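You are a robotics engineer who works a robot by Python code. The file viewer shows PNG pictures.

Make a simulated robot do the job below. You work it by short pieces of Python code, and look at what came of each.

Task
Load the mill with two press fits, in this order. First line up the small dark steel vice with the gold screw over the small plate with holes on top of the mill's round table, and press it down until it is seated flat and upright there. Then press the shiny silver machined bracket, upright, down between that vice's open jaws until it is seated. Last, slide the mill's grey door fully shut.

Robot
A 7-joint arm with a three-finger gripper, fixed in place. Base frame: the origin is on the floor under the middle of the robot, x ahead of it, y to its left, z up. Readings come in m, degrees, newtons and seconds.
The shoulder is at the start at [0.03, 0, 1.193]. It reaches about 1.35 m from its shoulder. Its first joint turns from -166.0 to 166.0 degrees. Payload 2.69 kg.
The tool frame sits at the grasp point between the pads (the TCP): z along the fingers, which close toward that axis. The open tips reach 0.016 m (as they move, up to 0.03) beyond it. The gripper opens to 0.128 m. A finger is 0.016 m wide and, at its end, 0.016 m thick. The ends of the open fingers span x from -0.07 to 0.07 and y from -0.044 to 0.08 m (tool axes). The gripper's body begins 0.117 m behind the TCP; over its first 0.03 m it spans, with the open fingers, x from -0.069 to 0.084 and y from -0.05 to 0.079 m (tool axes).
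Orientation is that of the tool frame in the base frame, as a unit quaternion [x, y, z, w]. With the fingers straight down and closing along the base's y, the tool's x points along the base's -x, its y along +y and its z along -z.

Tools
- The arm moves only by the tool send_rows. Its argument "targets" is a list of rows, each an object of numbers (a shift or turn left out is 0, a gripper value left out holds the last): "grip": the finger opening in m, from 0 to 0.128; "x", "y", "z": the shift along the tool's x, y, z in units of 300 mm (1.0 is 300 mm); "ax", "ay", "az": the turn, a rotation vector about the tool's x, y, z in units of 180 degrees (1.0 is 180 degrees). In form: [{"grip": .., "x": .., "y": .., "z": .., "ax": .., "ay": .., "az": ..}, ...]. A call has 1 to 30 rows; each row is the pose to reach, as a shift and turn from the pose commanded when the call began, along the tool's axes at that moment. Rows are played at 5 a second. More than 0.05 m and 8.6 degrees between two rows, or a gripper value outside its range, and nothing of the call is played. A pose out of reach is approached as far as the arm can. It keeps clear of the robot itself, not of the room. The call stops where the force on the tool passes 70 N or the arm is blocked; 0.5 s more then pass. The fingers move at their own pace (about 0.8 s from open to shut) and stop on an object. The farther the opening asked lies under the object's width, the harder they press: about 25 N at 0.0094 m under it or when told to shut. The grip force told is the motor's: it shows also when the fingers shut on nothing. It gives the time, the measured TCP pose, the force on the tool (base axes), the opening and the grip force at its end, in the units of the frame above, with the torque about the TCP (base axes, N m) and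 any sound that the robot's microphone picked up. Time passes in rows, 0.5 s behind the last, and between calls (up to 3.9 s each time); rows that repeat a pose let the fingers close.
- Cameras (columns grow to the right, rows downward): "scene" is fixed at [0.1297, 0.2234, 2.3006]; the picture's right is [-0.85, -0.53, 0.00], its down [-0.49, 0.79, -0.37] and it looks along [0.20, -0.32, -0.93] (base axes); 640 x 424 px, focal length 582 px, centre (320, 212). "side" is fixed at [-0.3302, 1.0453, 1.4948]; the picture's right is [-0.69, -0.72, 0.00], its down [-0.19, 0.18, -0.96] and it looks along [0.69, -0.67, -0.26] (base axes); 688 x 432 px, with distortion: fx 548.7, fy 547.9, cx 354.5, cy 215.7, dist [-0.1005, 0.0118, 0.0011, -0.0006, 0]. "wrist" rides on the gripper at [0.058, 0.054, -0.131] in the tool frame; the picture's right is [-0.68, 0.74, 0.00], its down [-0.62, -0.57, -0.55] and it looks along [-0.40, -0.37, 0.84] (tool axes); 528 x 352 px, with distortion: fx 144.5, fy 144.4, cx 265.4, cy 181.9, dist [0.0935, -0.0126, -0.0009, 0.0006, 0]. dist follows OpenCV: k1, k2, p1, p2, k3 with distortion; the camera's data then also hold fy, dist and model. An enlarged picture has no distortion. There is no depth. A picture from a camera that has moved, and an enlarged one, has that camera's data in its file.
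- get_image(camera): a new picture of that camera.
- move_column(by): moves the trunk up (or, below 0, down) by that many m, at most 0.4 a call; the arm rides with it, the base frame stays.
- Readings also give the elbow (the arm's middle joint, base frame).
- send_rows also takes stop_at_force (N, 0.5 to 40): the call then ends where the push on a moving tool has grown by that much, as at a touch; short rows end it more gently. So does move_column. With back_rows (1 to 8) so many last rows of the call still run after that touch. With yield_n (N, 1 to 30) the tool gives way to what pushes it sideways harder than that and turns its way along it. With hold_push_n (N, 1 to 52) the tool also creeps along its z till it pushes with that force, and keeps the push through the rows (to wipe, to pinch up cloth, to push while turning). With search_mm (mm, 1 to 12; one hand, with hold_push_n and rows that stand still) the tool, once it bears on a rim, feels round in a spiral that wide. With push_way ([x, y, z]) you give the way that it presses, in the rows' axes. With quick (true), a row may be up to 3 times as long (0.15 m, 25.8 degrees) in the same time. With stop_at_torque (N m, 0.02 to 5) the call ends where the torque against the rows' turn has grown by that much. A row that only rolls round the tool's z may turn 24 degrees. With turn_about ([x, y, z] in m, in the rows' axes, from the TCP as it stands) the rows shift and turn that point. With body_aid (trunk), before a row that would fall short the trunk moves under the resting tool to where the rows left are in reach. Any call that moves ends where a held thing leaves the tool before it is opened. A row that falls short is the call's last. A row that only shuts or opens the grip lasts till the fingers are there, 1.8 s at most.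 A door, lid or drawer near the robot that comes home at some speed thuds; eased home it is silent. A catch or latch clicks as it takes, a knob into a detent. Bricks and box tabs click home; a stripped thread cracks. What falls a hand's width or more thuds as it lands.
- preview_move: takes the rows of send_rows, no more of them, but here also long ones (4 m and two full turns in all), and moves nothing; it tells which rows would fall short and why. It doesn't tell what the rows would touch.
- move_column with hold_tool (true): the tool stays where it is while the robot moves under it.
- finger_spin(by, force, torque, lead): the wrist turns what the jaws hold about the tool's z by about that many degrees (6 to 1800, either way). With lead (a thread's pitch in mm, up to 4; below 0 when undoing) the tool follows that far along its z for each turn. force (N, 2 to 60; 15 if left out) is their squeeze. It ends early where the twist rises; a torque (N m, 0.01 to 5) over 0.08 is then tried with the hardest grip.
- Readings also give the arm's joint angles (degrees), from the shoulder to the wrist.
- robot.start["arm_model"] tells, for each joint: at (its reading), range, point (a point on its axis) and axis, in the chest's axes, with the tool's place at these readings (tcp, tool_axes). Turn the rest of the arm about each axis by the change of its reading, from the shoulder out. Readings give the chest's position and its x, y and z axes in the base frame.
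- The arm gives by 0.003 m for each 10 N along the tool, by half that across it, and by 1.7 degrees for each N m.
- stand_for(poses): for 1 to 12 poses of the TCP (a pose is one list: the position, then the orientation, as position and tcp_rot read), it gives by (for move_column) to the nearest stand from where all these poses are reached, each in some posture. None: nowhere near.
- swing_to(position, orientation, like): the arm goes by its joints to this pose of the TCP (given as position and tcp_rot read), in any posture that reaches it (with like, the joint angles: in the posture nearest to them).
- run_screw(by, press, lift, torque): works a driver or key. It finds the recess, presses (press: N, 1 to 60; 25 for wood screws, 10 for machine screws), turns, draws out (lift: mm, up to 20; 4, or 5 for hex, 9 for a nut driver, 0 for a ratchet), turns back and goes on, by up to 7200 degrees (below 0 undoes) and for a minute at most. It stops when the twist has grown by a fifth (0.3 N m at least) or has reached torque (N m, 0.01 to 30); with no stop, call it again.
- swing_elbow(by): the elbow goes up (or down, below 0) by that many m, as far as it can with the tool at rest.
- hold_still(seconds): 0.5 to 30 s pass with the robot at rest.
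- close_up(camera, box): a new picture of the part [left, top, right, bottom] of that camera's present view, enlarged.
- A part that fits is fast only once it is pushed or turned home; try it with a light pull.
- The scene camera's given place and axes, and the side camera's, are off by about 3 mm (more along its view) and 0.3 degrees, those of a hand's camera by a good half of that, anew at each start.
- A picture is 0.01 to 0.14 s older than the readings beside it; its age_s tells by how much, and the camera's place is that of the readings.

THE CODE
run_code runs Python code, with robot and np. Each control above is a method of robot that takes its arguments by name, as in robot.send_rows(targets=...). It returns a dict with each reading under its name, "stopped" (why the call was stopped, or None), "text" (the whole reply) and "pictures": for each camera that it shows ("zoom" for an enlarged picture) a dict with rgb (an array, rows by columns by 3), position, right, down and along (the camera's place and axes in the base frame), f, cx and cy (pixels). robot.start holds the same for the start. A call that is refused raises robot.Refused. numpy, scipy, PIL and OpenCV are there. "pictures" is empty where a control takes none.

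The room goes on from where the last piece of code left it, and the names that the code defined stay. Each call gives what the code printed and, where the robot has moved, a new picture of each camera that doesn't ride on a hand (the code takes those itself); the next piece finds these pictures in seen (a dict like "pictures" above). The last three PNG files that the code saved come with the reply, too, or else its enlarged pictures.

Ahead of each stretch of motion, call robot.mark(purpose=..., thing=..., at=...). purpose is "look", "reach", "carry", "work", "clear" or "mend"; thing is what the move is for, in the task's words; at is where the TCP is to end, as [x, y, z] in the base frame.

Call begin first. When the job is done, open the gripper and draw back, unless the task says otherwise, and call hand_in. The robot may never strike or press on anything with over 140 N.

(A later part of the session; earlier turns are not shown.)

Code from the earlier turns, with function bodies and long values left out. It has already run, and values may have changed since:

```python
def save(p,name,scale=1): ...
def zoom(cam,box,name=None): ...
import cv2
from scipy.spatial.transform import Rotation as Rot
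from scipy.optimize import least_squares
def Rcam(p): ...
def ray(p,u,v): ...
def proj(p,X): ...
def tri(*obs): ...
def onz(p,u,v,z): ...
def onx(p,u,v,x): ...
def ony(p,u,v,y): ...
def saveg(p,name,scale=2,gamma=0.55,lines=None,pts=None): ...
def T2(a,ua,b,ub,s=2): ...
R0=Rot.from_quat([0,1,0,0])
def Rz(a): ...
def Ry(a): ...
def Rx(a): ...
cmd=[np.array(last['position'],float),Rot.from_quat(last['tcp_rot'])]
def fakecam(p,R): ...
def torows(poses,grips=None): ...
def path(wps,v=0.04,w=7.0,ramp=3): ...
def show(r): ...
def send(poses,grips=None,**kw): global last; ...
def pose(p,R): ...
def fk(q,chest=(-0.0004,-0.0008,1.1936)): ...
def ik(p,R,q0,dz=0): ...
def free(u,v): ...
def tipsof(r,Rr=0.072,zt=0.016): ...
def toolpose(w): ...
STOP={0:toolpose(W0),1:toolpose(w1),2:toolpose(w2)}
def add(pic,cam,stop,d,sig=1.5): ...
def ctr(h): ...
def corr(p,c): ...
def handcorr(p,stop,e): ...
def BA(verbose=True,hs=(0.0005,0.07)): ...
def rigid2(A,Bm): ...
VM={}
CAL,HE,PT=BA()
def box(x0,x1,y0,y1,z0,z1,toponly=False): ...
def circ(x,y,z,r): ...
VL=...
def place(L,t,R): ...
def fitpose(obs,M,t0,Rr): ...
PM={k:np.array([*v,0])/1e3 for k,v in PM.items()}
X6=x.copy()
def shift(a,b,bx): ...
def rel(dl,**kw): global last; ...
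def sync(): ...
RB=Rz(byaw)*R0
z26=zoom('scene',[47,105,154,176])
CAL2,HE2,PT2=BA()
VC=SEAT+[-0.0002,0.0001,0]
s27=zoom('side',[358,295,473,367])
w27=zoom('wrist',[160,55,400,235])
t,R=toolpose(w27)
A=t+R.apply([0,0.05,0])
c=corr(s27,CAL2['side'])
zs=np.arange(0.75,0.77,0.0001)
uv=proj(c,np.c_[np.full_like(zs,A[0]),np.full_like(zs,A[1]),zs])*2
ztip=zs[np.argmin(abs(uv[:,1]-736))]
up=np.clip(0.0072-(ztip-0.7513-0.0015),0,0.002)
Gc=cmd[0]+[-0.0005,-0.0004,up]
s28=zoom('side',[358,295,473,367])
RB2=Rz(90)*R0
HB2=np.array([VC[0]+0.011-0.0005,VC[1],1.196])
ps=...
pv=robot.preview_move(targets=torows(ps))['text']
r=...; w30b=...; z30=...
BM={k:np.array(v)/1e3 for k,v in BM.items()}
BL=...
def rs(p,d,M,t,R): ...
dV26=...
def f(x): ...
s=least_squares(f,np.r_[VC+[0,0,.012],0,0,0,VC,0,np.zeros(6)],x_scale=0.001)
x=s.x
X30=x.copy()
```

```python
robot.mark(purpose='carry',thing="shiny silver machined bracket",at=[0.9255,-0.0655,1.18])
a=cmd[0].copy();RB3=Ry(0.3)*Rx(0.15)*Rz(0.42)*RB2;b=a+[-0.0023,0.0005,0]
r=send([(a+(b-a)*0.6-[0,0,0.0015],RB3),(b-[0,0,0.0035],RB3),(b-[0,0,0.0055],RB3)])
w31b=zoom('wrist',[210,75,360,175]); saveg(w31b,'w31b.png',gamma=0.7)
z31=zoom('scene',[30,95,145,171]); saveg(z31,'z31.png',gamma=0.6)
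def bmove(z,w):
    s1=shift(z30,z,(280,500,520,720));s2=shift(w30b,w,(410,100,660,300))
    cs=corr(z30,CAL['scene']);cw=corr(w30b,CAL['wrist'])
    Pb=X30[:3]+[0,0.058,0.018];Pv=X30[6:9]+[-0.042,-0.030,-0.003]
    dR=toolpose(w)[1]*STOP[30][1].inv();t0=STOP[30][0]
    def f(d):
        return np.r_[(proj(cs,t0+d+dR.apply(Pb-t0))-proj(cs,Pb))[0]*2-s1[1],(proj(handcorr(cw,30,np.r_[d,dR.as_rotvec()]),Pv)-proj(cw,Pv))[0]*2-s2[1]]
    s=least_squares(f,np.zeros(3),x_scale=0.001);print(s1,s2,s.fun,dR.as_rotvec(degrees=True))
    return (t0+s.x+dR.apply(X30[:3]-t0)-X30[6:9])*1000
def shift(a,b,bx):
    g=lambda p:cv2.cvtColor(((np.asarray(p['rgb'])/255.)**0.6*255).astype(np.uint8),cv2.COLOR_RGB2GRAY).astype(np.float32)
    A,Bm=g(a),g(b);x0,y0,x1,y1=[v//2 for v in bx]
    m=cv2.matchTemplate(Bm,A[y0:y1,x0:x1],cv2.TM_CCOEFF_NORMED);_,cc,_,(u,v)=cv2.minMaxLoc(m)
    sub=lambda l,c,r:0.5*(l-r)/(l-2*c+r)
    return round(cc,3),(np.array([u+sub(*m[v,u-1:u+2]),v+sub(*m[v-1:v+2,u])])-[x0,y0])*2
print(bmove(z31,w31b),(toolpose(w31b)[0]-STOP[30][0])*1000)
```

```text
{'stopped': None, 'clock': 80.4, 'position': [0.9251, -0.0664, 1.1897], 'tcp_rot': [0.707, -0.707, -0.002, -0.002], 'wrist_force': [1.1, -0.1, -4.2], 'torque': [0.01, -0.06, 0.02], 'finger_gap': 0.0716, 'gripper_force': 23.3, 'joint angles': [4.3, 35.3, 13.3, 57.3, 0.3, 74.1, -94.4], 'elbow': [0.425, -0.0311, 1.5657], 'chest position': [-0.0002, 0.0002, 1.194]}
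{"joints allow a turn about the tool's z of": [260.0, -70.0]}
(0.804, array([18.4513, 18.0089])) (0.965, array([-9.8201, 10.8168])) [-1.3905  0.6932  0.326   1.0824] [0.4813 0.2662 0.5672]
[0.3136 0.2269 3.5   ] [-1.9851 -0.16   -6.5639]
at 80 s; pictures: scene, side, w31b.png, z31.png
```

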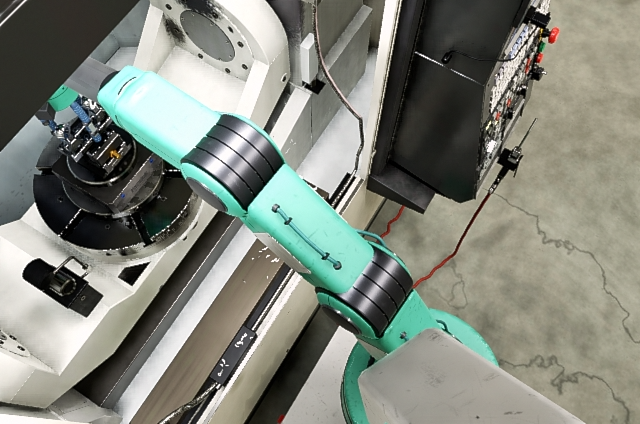

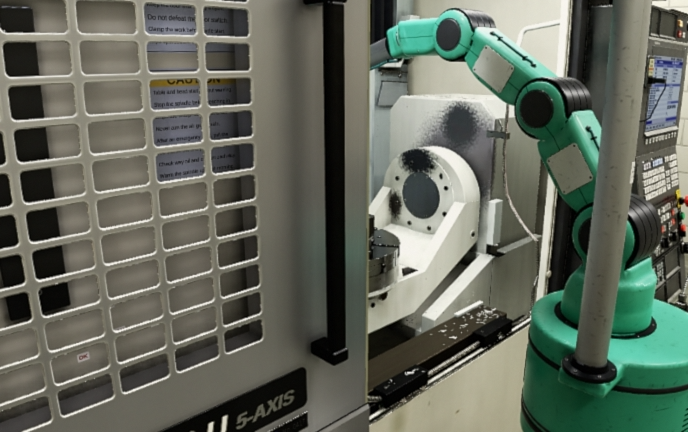

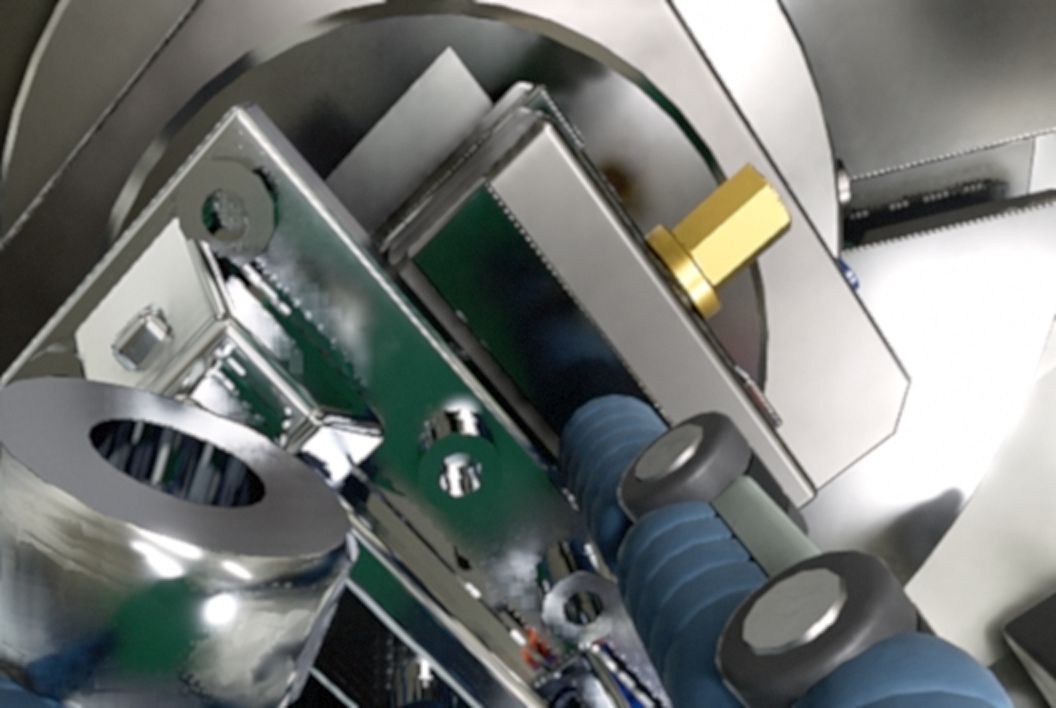

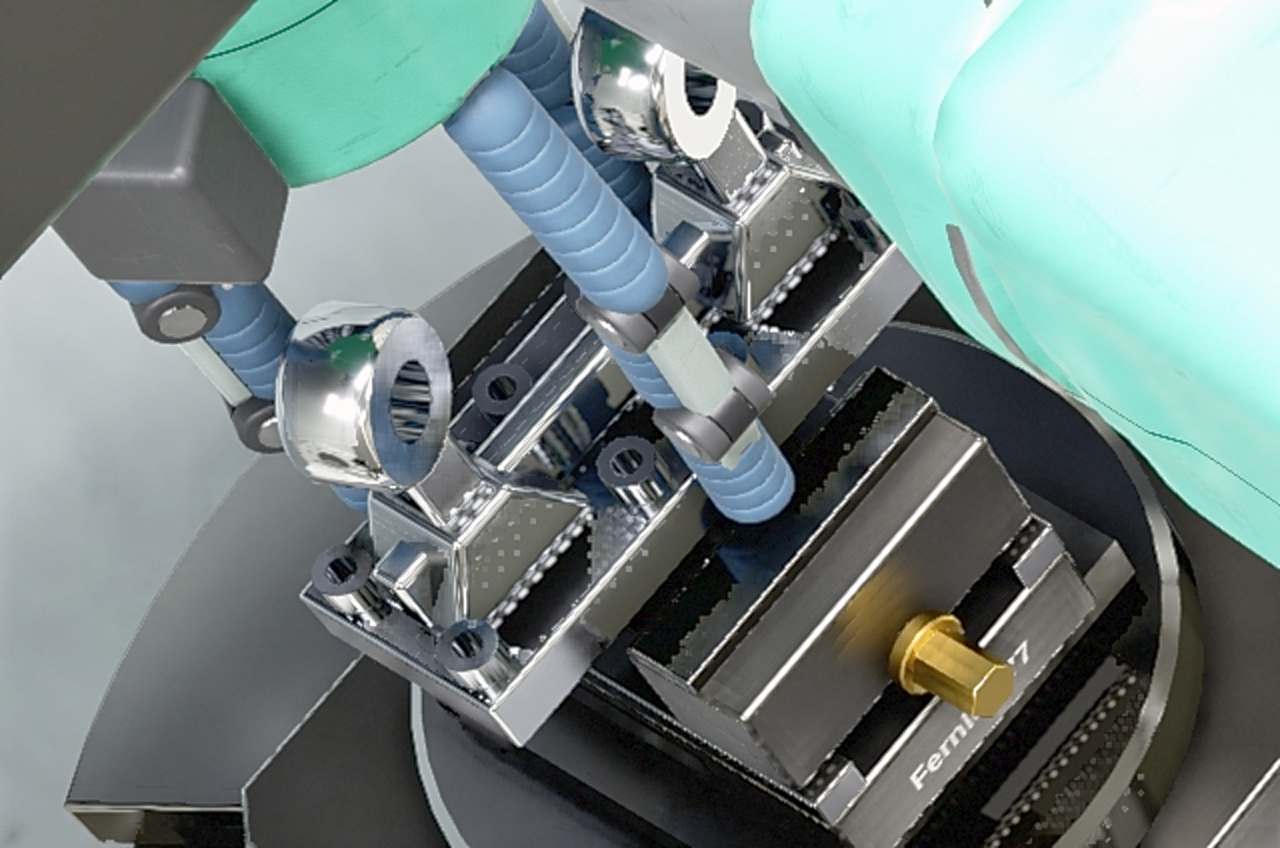

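```python
robot.mark(purpose='work',thing="press the bracket down between the vice's jaws",at=[0.9255,-0.0655,1.18])
a=cmd[0].copy()+[-0.0004,0,0];A31=a.copy()
r=send([(a-[0,0,d/1000],RB3) for d in (2,4,6,8,10,12,14)],stop_at_force=14)
print(r['text'])
w32b=zoom('wrist',[210,75,360,175]); saveg(w32b,'w32b.png',gamma=0.7)
z32=zoom('scene',[30,95,145,171]); BS=X30[6:9]-[0,0,0.005]
saveg(corr(z32,CAL['scene']),'z32.png',gamma=0.6,lines=place(BL,BS,Rz(90)))
print(bmove(z32,w32b),(toolpose(w32b)[0]-STOP[30][0])*1000)
```

```text
{'stopped': None, 'clock': 82.0, 'position': [0.9229, -0.0643, 1.1816], 'tcp_rot': [0.708, -0.707, -0.002, 0.001], 'wrist_force': [-1.8, -0.2, 6.3], 'torque': [0.07, -0.12, 0.06], 'finger_gap': 0.0716, 'gripper_force': 23.8, 'joint angles': [4.2, 35.4, 13.7, 57.6, 0.1, 73.5, -94.3], 'elbow': [0.4269, -0.0289, 1.5649], 'chest position': [-0.0008, 0.0002, 1.1941]}
{"joints allow a turn about the tool's z of": [260.0, -70.0]}
clock: 82.0
position: [0.9229, -0.0643, 1.1816]
tcp_rot: [0.708, -0.707, -0.002, 0.001]
wrist_force: [-1.8, -0.2, 6.3]
torque: [0.07, -0.12, 0.06]
finger_gap: 0.0716
gripper_force: 23.8
joint angles: [4.2, 35.4, 13.7, 57.6, 0.1, 73.5, -94.3]
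elbow: [0.4269, -0.0289, 1.5649]
joints allow a turn about the tool's z of: [260.0, -70.0]
trunk travel left (down, up): [-0.14, 0.21]
chest position: [-0.0008, 0.0002, 1.1941]
chest axes: [[1.0, -0.0001, 0.0003], [0.0001, 1.0, 0.0], [-0.0003, 0.0, 1.0]]
(0.783, array([35.9744, 39.9122])) (0.933, array([-7.5144, 17.1512])) [-2.1976  1.0828  0.4802  1.6308] [0.2968 0.3258 0.6082]
[-0.0361  0.592  -4.5857] [ -3.4614   0.0581 -14.2094]
at 82 s; pictures: scene, side, w32b.png, z32.png
```

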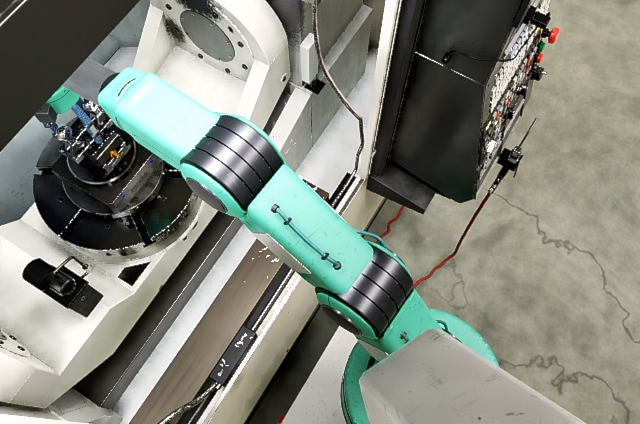

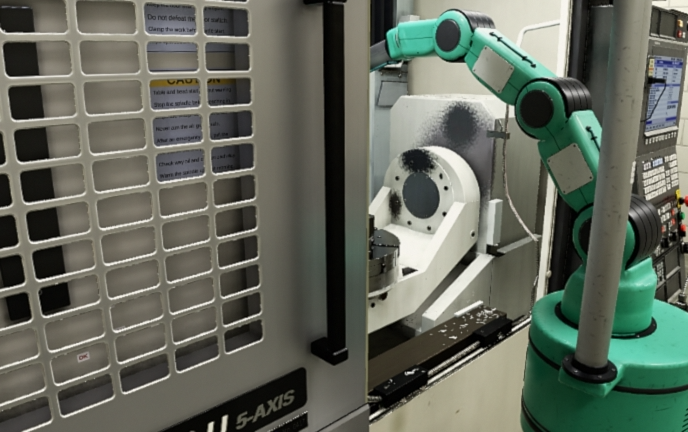

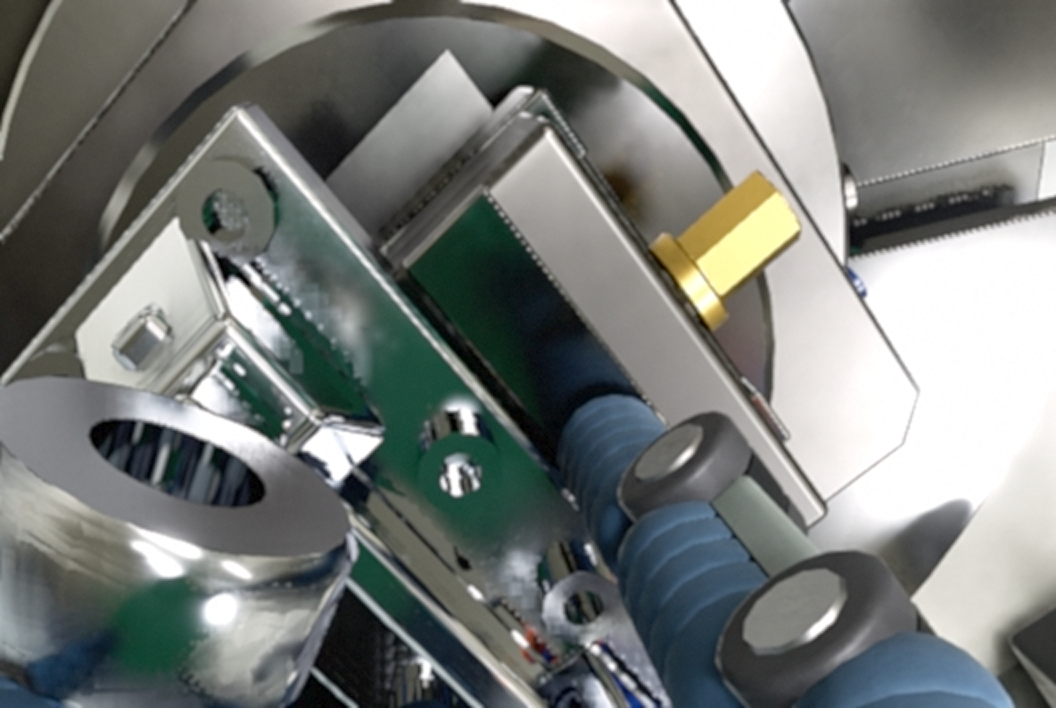

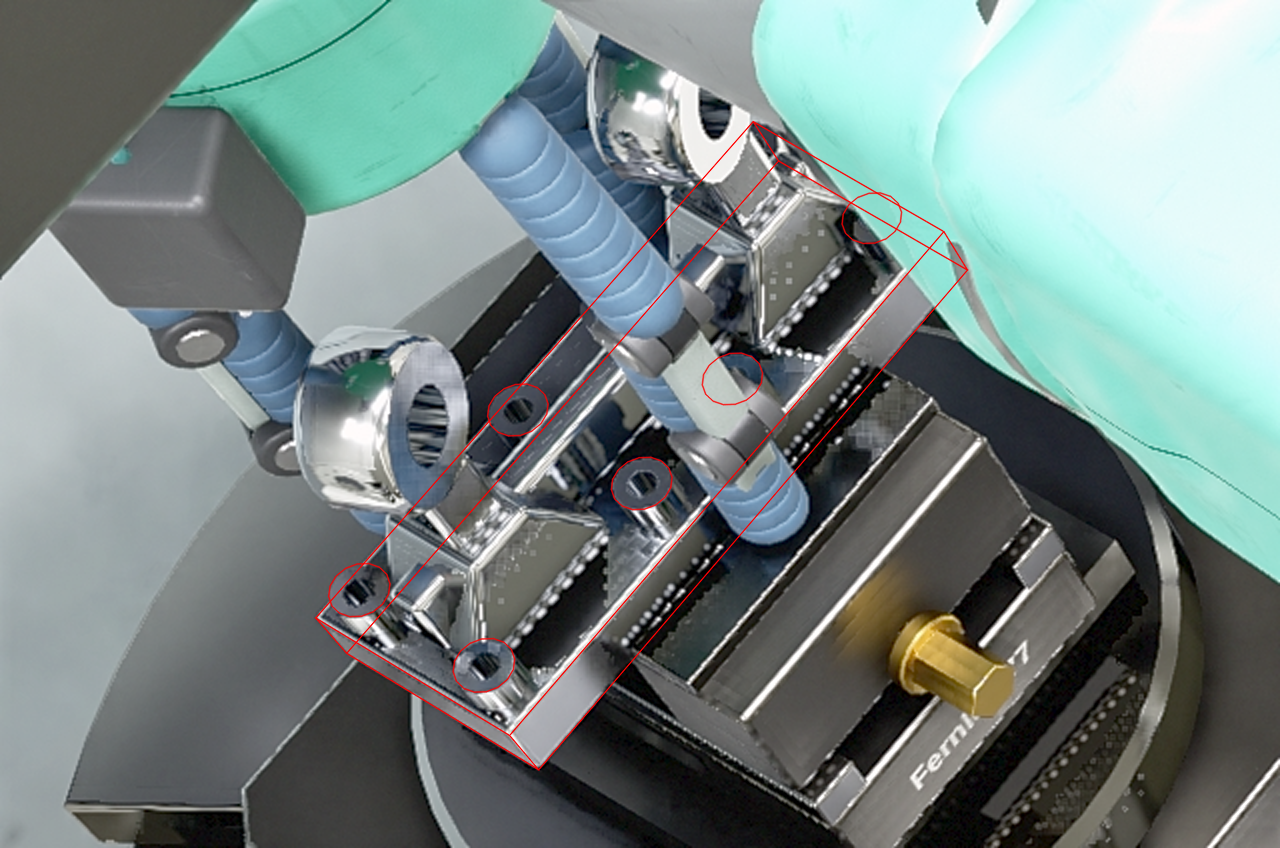

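```python
a=cmd[0].copy()
r=send([(a-[0.00006*d,0,d/1000],Ry(-0.035*d)*RB3) for d in (2.5,5,7.5,9.5,11,11,11,11)])
print(r['text'])
w33b=zoom('wrist',[210,75,360,175]); saveg(w33b,'w33b.png',gamma=0.7)
z33=zoom('scene',[30,95,145,171])
saveg(corr(z33,CAL['scene']),'z33.png',gamma=0.6,lines=place(BL,BS,Rz(90)))
print('bracket',shift(z32,z33,(320,550,560,760)),'in hand',shift(w32b,w33b,(100,130,300,380)),'vice',shift(z32,z33,(880,600,1040,790)))
```

```text
{'stopped': None, 'clock': 83.7, 'position': [0.9228, -0.0643, 1.1816], 'tcp_rot': [-0.707, 0.708, 0.0, 0.001], 'wrist_force': [2.2, -1.4, 24.5], 'torque': [-0.01, 0.37, -0.04], 'finger_gap': 0.0716, 'gripper_force': 24.2, 'joint angles': [4.2, 35.4, 13.7, 57.6, 0.1, 73.4, -94.3], 'elbow': [0.4242, -0.0292, 1.564], 'chest position': [-0.0005, 0.0011, 1.1922]}
{'mean force': [1.81, -0.82, 24.17], "joints allow a turn about the tool's z of": [260.0, -70.0]}
clock: 83.7
position: [0.9228, -0.0643, 1.1816]
tcp_rot: [-0.707, 0.708, 0.0, 0.001]
wrist_force: [2.2, -1.4, 24.5]
mean force: [1.81, -0.82, 24.17]
torque: [-0.01, 0.37, -0.04]
finger_gap: 0.0716
gripper_force: 24.2
joint angles: [4.2, 35.4, 13.7, 57.6, 0.1, 73.4, -94.3]
elbow: [0.4242, -0.0292, 1.564]
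joints allow a turn about the tool's z of: [260.0, -70.0]
trunk travel left (down, up): [-0.14, 0.21]
chest position: [-0.0005, 0.0011, 1.1922]
chest axes: [[1.0, -0.0001, 0.0008], [0.0001, 1.0, 0.0], [-0.0008, 0.0, 1.0]]
bracket (0.958, array([0.0754, 0.0412])) in hand (0.989, array([-0.2113,  0.1422])) vice (0.999, array([0.0004, 0.0054]))
at 84 s; pictures: scene, side, w33b.png, z33.png
```

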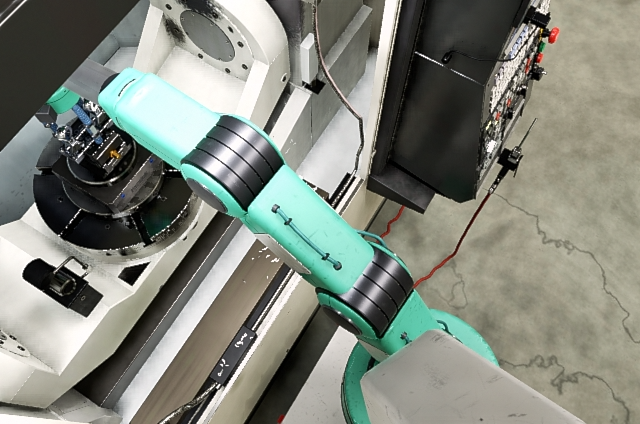

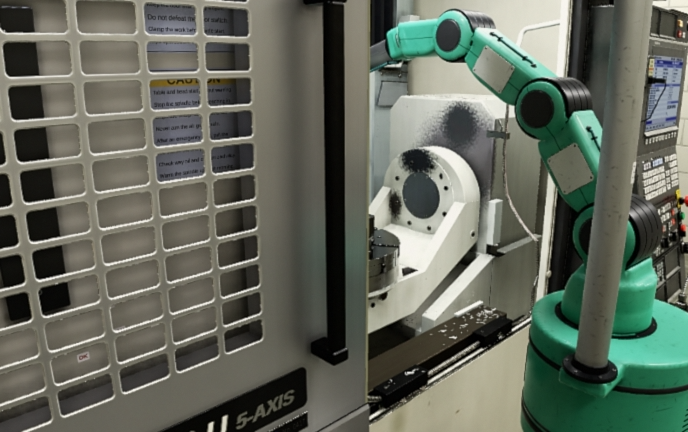

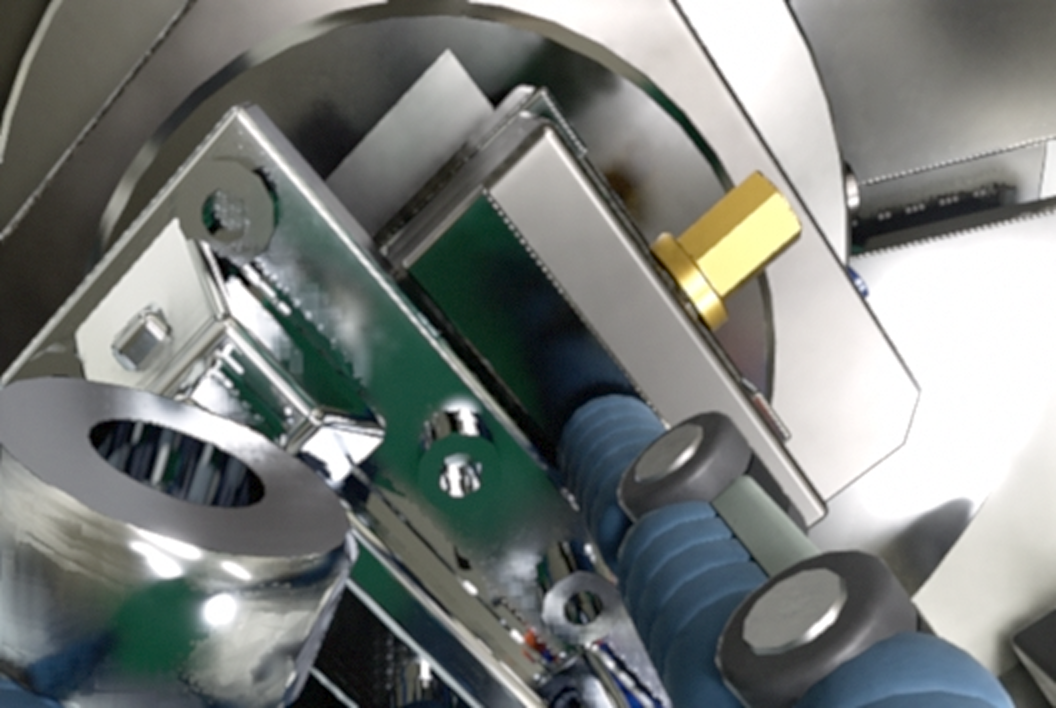

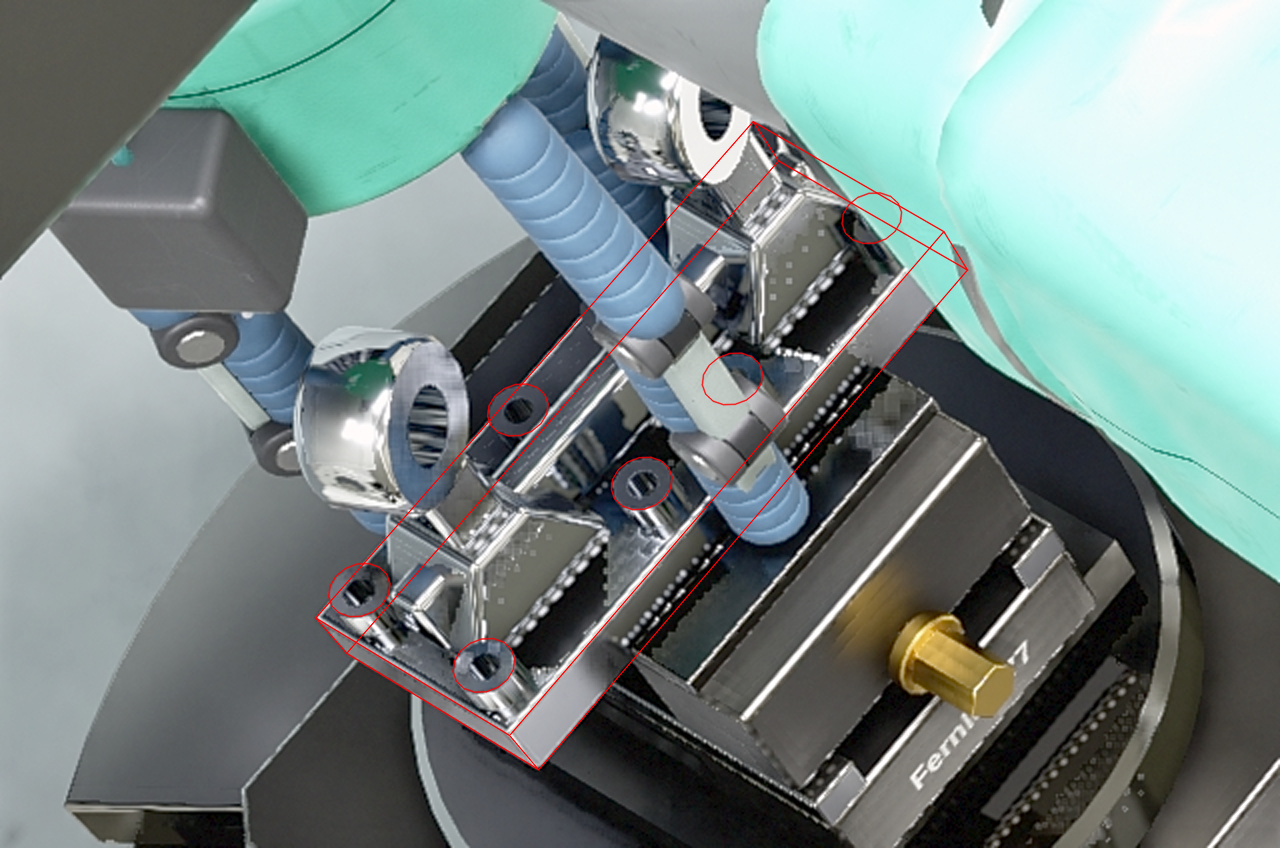

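```python
r=send([(a-[0.00004*d,0,d/1000],Ry(-0.03*d)*RB3) for d in (14,17,19.5,21,21,21)])
w34b=zoom('wrist',[210,75,360,175]);z34=zoom('scene',[30,95,145,171])
print('bracket',shift(z32,z34,(320,550,560,760)),'in hand',shift(w32b,w34b,(100,130,300,380)),'vice',shift(z32,z34,(880,600,1040,790)))
slip=max(0,1.1816-r['position'][2]);print('slip',slip)
robot.mark(purpose='work',thing="light pull on the bracket to check its fit",at=[0.9255,-0.0655,1.182])
top=A31[2]-0.008-slip+0.0022;z0=cmd[0][2]
r=send([(np.array([A31[0]-0.00084*(1-s),A31[1],z0+(top-z0)*s]),Ry(-0.63*(1-s))*RB3) for s in (.15,.4,.65,.82,.93,1,1,1)])
w35b=zoom('wrist',[210,75,360,175]);z35=zoom('scene',[30,95,145,171])
print('bracket',shift(z32,z35,(320,550,560,760)),'in hand',shift(w32b,w35b,(100,130,300,380)),'vice',shift(z32,z35,(880,600,1040,790)))
print(bmove(z35,w35b))
saveg(corr(z35,CAL['scene']),'z35.png',gamma=0.6,lines=place(BL,BS,Rz(90)))
```

```text
{'stopped': None, 'clock': 85.0, 'position': [0.9243, -0.0657, 1.1791], 'tcp_rot': [-0.707, 0.708, 0.0, 0.0], 'wrist_force': [-1.6, 1.5, 36.4], 'torque': [-0.04, 0.63, -0.05], 'finger_gap': 0.0716, 'gripper_force': 24.7, 'joint angles': [4.2, 35.5, 13.8, 57.7, 0.0, 73.1, -94.1], 'elbow': [0.4284, -0.0301, 1.5637], 'chest position': [-0.0018, -0.0, 1.1927]}
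{'mean force': [-1.03, 2.16, 36.01], "joints allow a turn about the tool's z of": [260.0, -70.0]}
bracket (0.893, array([1.7825, 1.4618])) in hand (0.942, array([-4.5886,  3.5796])) vice (0.999, array([0.0034, 0.0042]))
slip 0.0024999999999999467
{'stopped': None, 'clock': 86.7, 'position': [0.9238, -0.0642, 1.181], 'tcp_rot': [-0.707, 0.707, 0.0, -0.003], 'wrist_force': [-0.9, 0.3, -3.3], 'torque': [0.02, -0.03, -0.01], 'finger_gap': 0.0716, 'gripper_force': 24.2, 'joint angles': [4.1, 35.3, 13.7, 57.7, -0.2, 73.6, -94.1], 'elbow': [0.4274, -0.0271, 1.5657], 'chest position': [0.0006, -0.0002, 1.1913]}
{'mean force': [0.01, -0.29, -4.35], "joints allow a turn about the tool's z of": [260.0, -70.0]}
bracket (0.897, array([-2.0813, -5.7126])) in hand (0.933, array([-4.384,  3.549])) vice (0.999, array([0.0035, 0.0025]))
(0.779, array([33.5174, 34.3972])) (0.919, array([-9.6906, 21.7278])) [-0.8181  0.4079  0.1854  0.6207] [0.0251 0.4648 0.6   ]
[-0.5788  0.0177 -2.0112]
at 87 s; pictures: scene, side, z35.png
```

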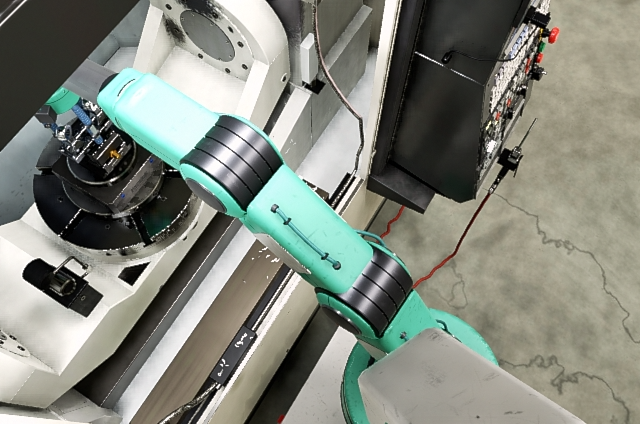

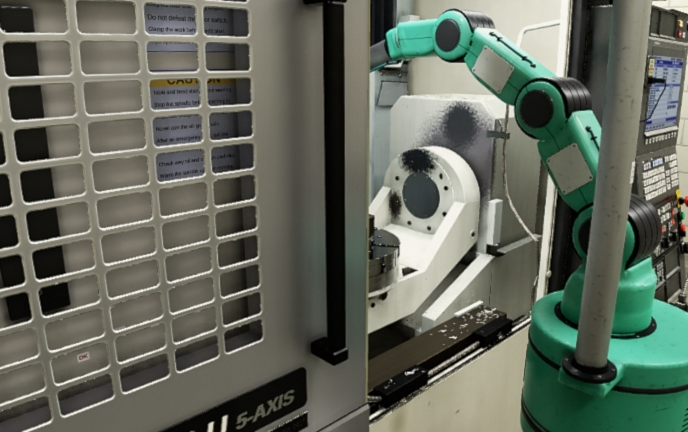

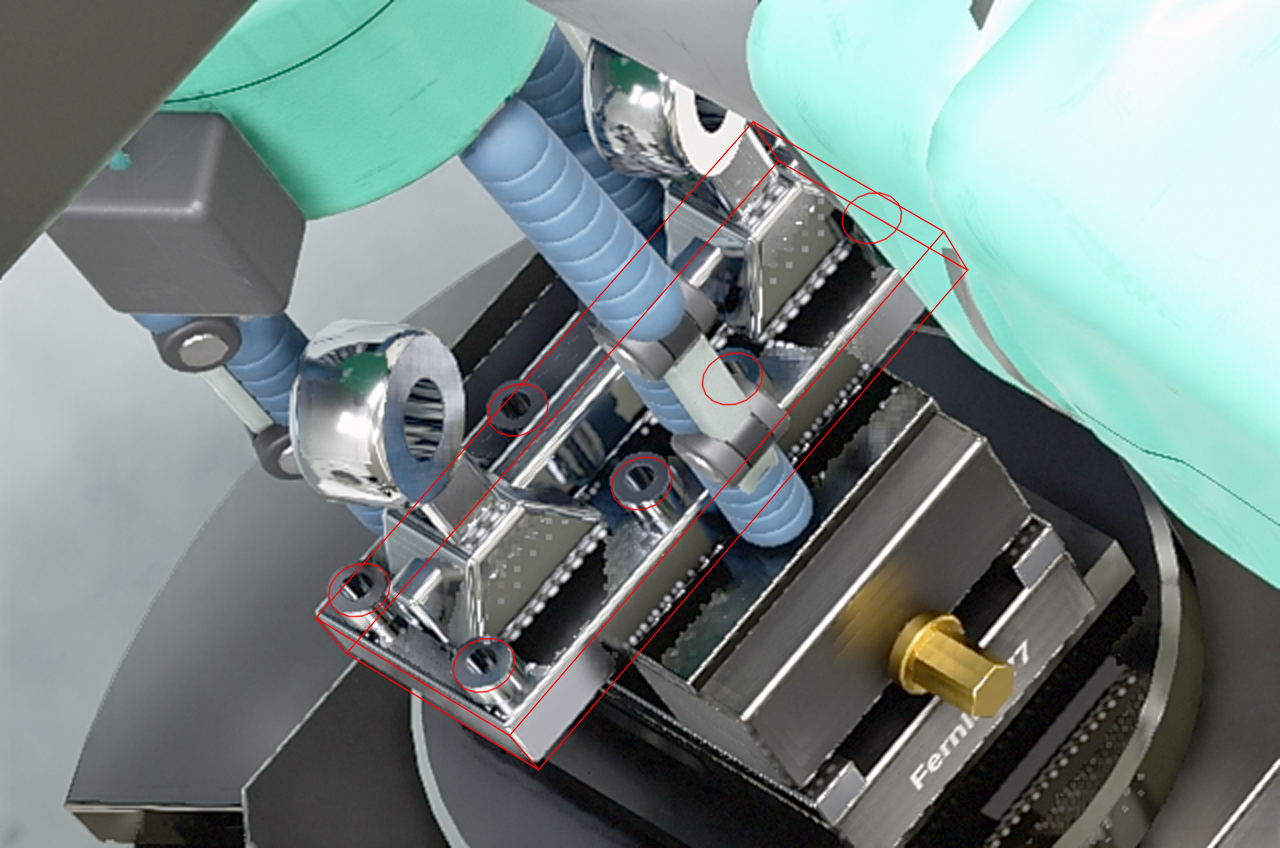

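```python
robot.mark(purpose='work',thing="press the bracket down between the vice's jaws",at=[0.9255,-0.0655,1.179])
a=cmd[0].copy()+[0.0005,0,0]
r=send([(a-[0.00005*max(0,d-4),0,d/1000],Ry(-0.03*max(0,d-4))*RB3) for d in (1,3,6,9,12,15,17,17,17)])
z36=zoom('scene',[30,95,145,171]);w36b=zoom('wrist',[210,75,360,175])
print('bracket',shift(z32,z36,(320,550,560,760)),'in hand',shift(w32b,w36b,(100,130,300,380)),'vice',shift(z32,z36,(880,600,1040,790)))
saveg(corr(z36,CAL['scene']),'z36.png',gamma=0.6,lines=place(BL,BS,Rz(90)))
A36=a.copy()
sh=zoom('side',[230,280,450,420]);saveg(sh,'sh.png',gamma=0.5)
sh2=zoom('side',[230,0,450,138]);saveg(sh2,'sh2.png',gamma=0.5)
```

```text
{'stopped': None, 'clock': 88.6, 'position': [0.9246, -0.0647, 1.1784], 'tcp_rot': [0.708, -0.707, 0.0, 0.0], 'wrist_force': [2.3, -1.0, 19.9], 'torque': [0.06, 0.33, -0.08], 'finger_gap': 0.0716, 'gripper_force': 24.2, 'joint angles': [4.2, 35.4, 13.8, 57.7, 0.0, 73.1, -94.2], 'elbow': [0.4292, -0.0274, 1.562], 'chest position': [0.0001, -0.0005, 1.1935]}
{'mean force': [2.19, -0.9, 19.91], "joints allow a turn about the tool's z of": [260.0, -70.0]}
bracket (0.904, array([-0.4971, -0.7062])) in hand (0.938, array([-4.3837,  3.4931])) vice (0.999, array([0.0054, 0.0069]))
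at 89 s; pictures: scene, side, z36.png, sh.png, sh2.png
```

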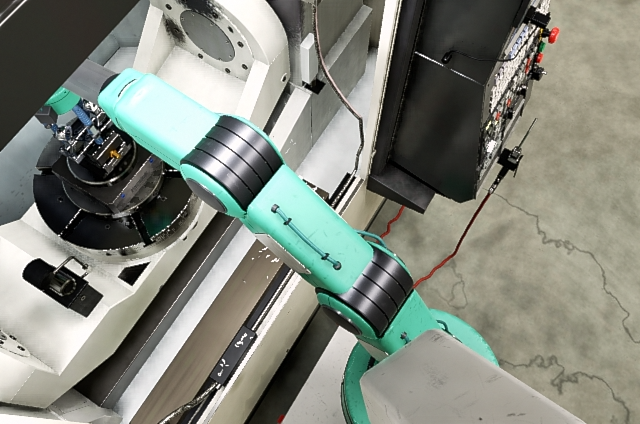

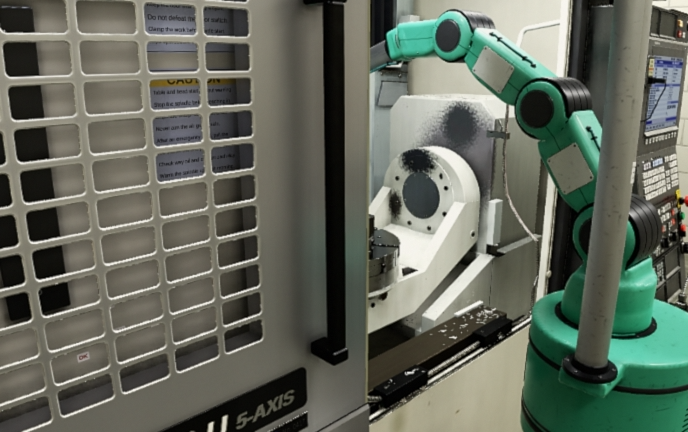

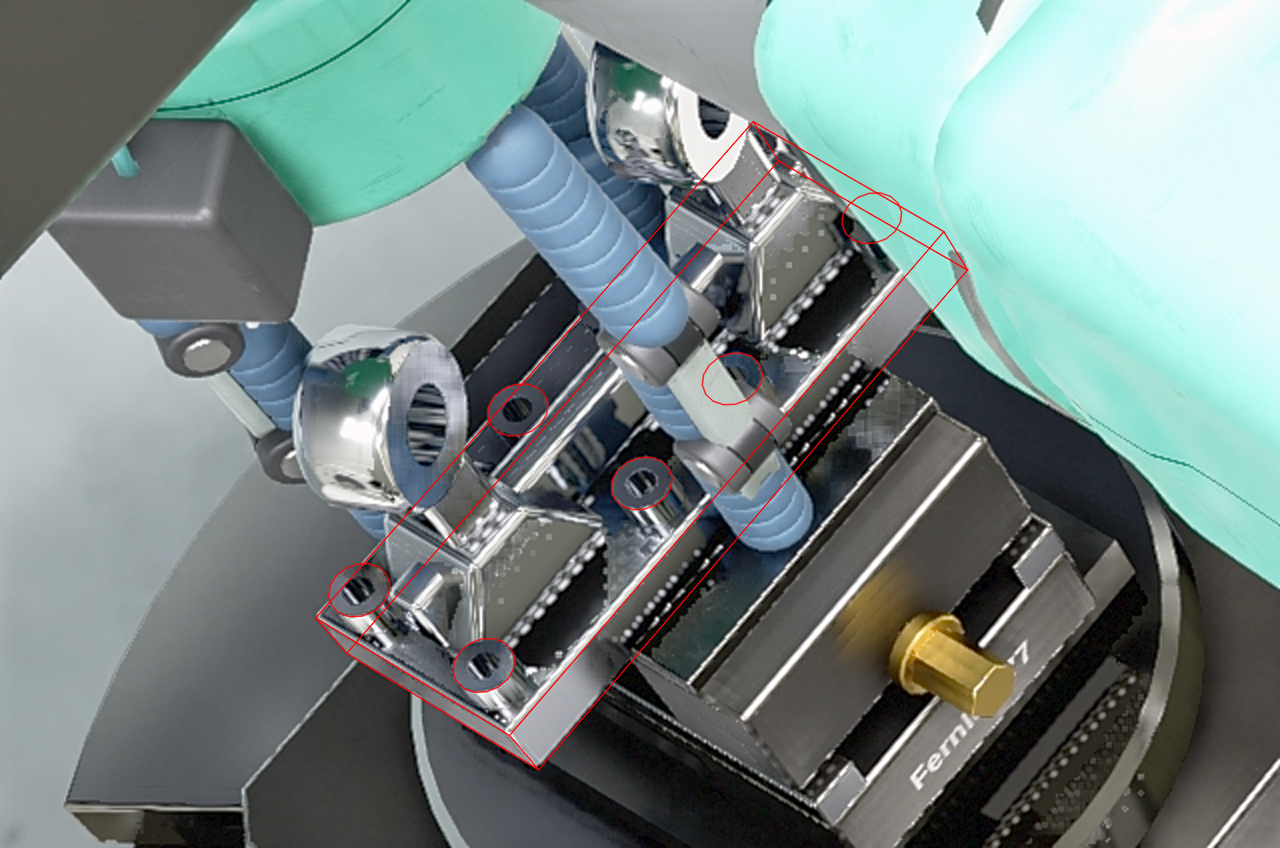

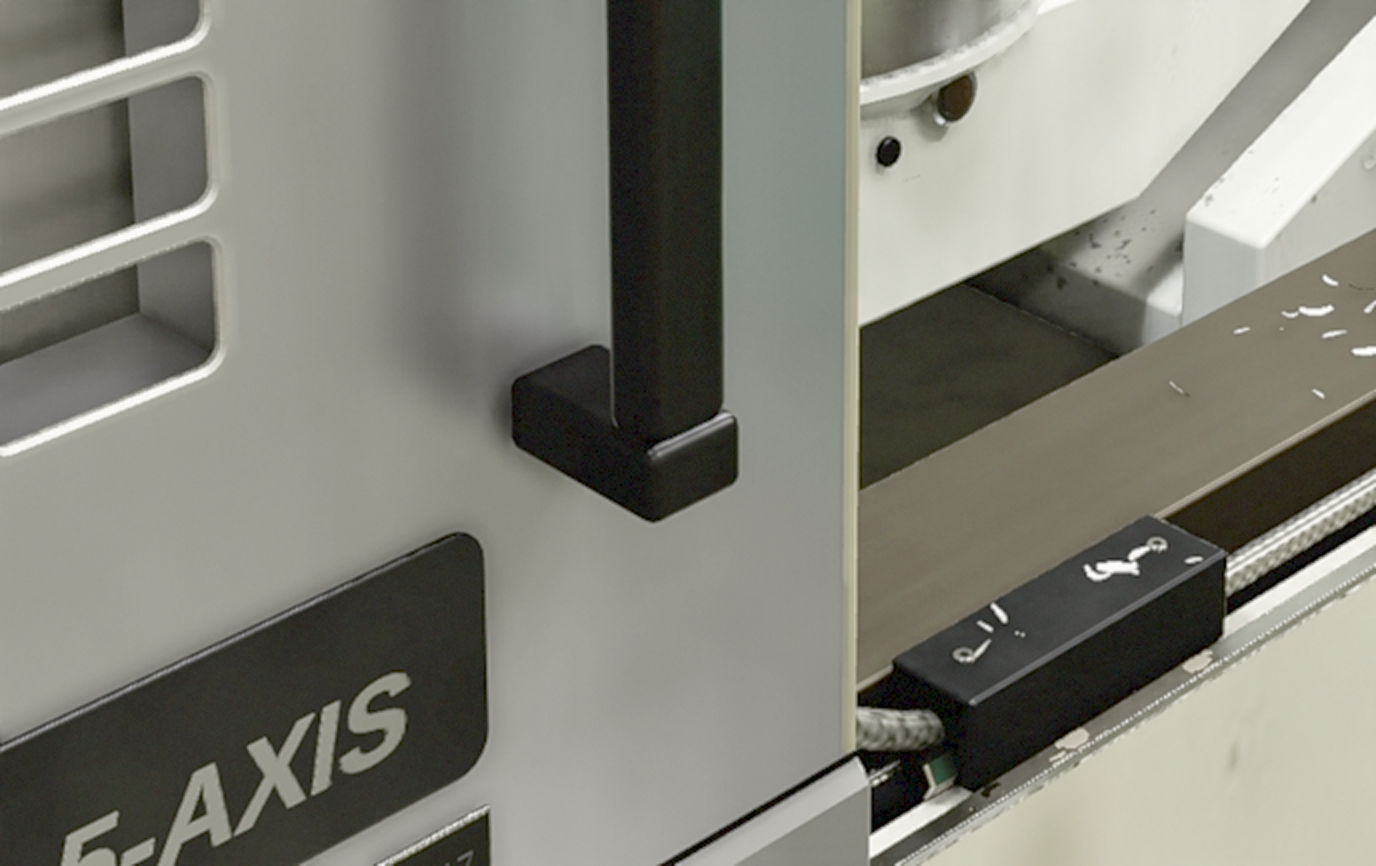

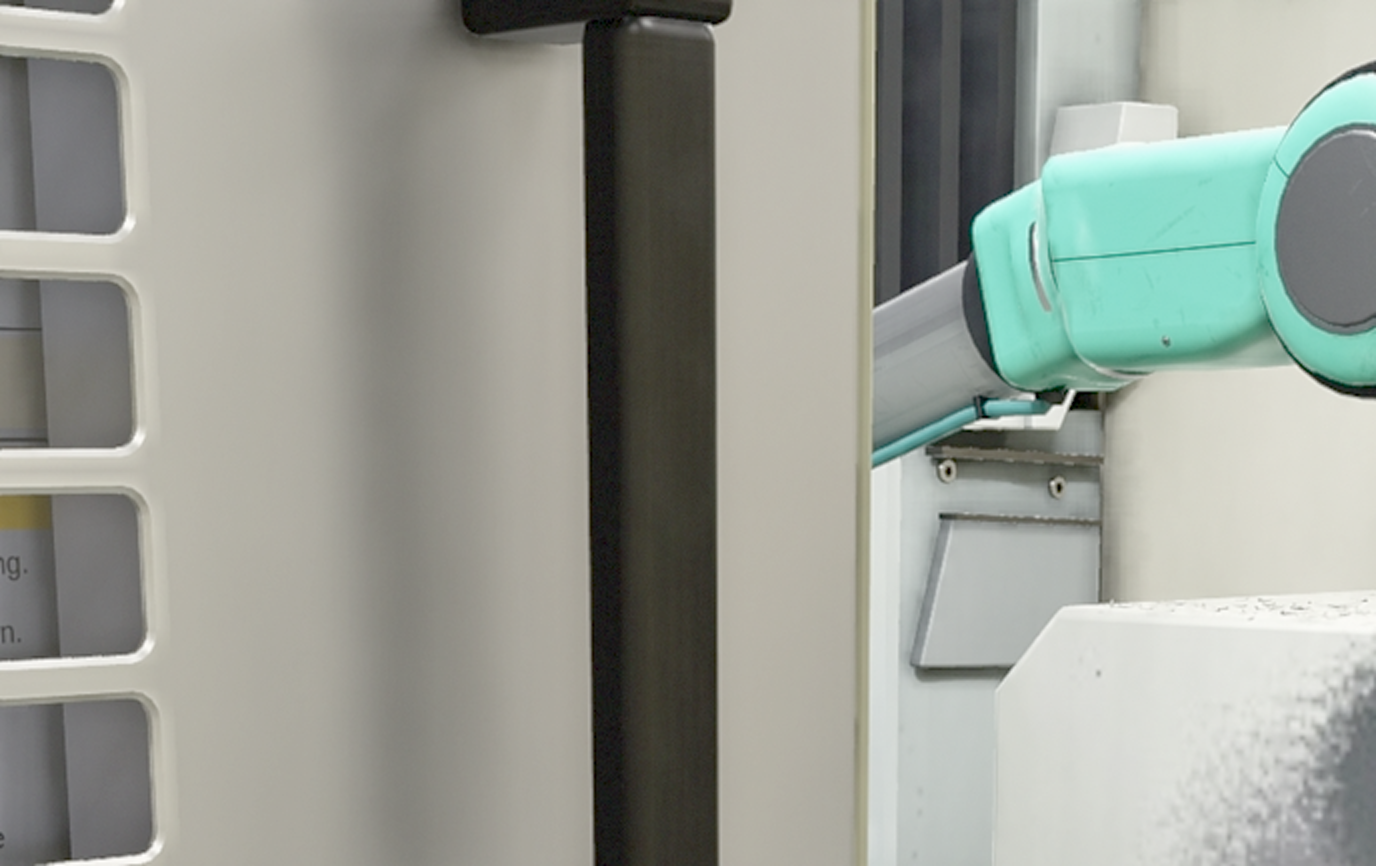

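```python
robot.mark(purpose='clear',thing="shiny silver machined bracket",at=[0.922,-0.065,1.27])
b=A36-[0,0,0.0045];a1=cmd[0].copy()
r=send([(a1+(b-a1)*s,Ry(-0.39*(1-s))*RB3) for s in (.35,.75,1,1)],[None,None,0.09,0.11])
z37=zoom('scene',[30,95,145,171]);print('bracket',shift(z32,z37,(320,550,560,760)))
saveg(corr(z37,CAL['scene']),'z37.png',gamma=0.6,lines=place(BL,BS,Rz(90)))
a=cmd[0].copy()
WD=((0.40,0.06,1.24),Rz(90)*R0)
ps=path([((a[0],a[1],1.225),Ry(-2)*RB2),((a[0]-0.006,a[1],1.266),Ry(-9)*RB2),((0.86,-0.06,1.28),Ry(-12)*RB2),((0.65,-0.02,1.275),Ry(-7)*RB2),WD],v=0.04,w=5,ramp=3)
for p,Rr in ps[:9]: print(p,(p+Rr.apply([[0,.063,.022],[.055,-.0315,.022],[0,0,-.28]])).round(3).tolist())
print(len(ps),robot.preview_move(targets=torows(ps))['text'])
```

```text
{'stopped': None, 'clock': 89.9, 'position': [0.9244, -0.0644, 1.1763], 'tcp_rot': [0.708, -0.706, -0.003, 0.0], 'wrist_force': [0.3, 0.2, -0.2], 'torque': [0.04, 0.04, -0.01], 'finger_gap': 0.11, 'gripper_force': 0.1, 'joint angles': [4.2, 35.6, 13.8, 57.6, 0.2, 73.3, -94.3], 'elbow': [0.4285, -0.0292, 1.5659], 'chest position': [0.0008, 0.0002, 1.1929]}
{"joints allow a turn about the tool's z of": [260.0, -70.0]}
bracket (0.895, array([-0.448 , -0.5409]))
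[ 0.9232 -0.0648  1.1868] [[0.86, -0.065, 1.165], [0.955, -0.12, 1.165], [0.923, -0.065, 1.467]]
[ 0.9232 -0.0648  1.209 ] [[0.861, -0.065, 1.186], [0.955, -0.12, 1.188], [0.918, -0.065, 1.489]]
[ 0.9224 -0.0648  1.2418] [[0.861, -0.065, 1.215], [0.955, -0.12, 1.222], [0.901, -0.065, 1.521]]
[ 0.9154 -0.0647  1.2679] [[0.857, -0.065, 1.236], [0.95, -0.12, 1.251], [0.87, -0.065, 1.544]]
[ 0.8781 -0.0618  1.2786] [[0.821, -0.062, 1.245], [0.913, -0.117, 1.263], [0.824, -0.062, 1.553]]
[ 0.8393 -0.0575  1.2799] [[0.782, -0.058, 1.246], [0.875, -0.113, 1.265], [0.783, -0.058, 1.554]]
[ 0.8005 -0.0517  1.2795] [[0.743, -0.052, 1.246], [0.836, -0.107, 1.264], [0.749, -0.052, 1.555]]
[ 0.762  -0.0447  1.2787] [[0.704, -0.045, 1.246], [0.797, -0.1, 1.262], [0.715, -0.045, 1.555]]
[ 0.7236 -0.0368  1.2777] [[0.665, -0.037, 1.246], [0.758, -0.092, 1.261], [0.681, -0.037, 1.554]]
19 every row is in reach
at 90 s; pictures: scene, side, z37.png
```

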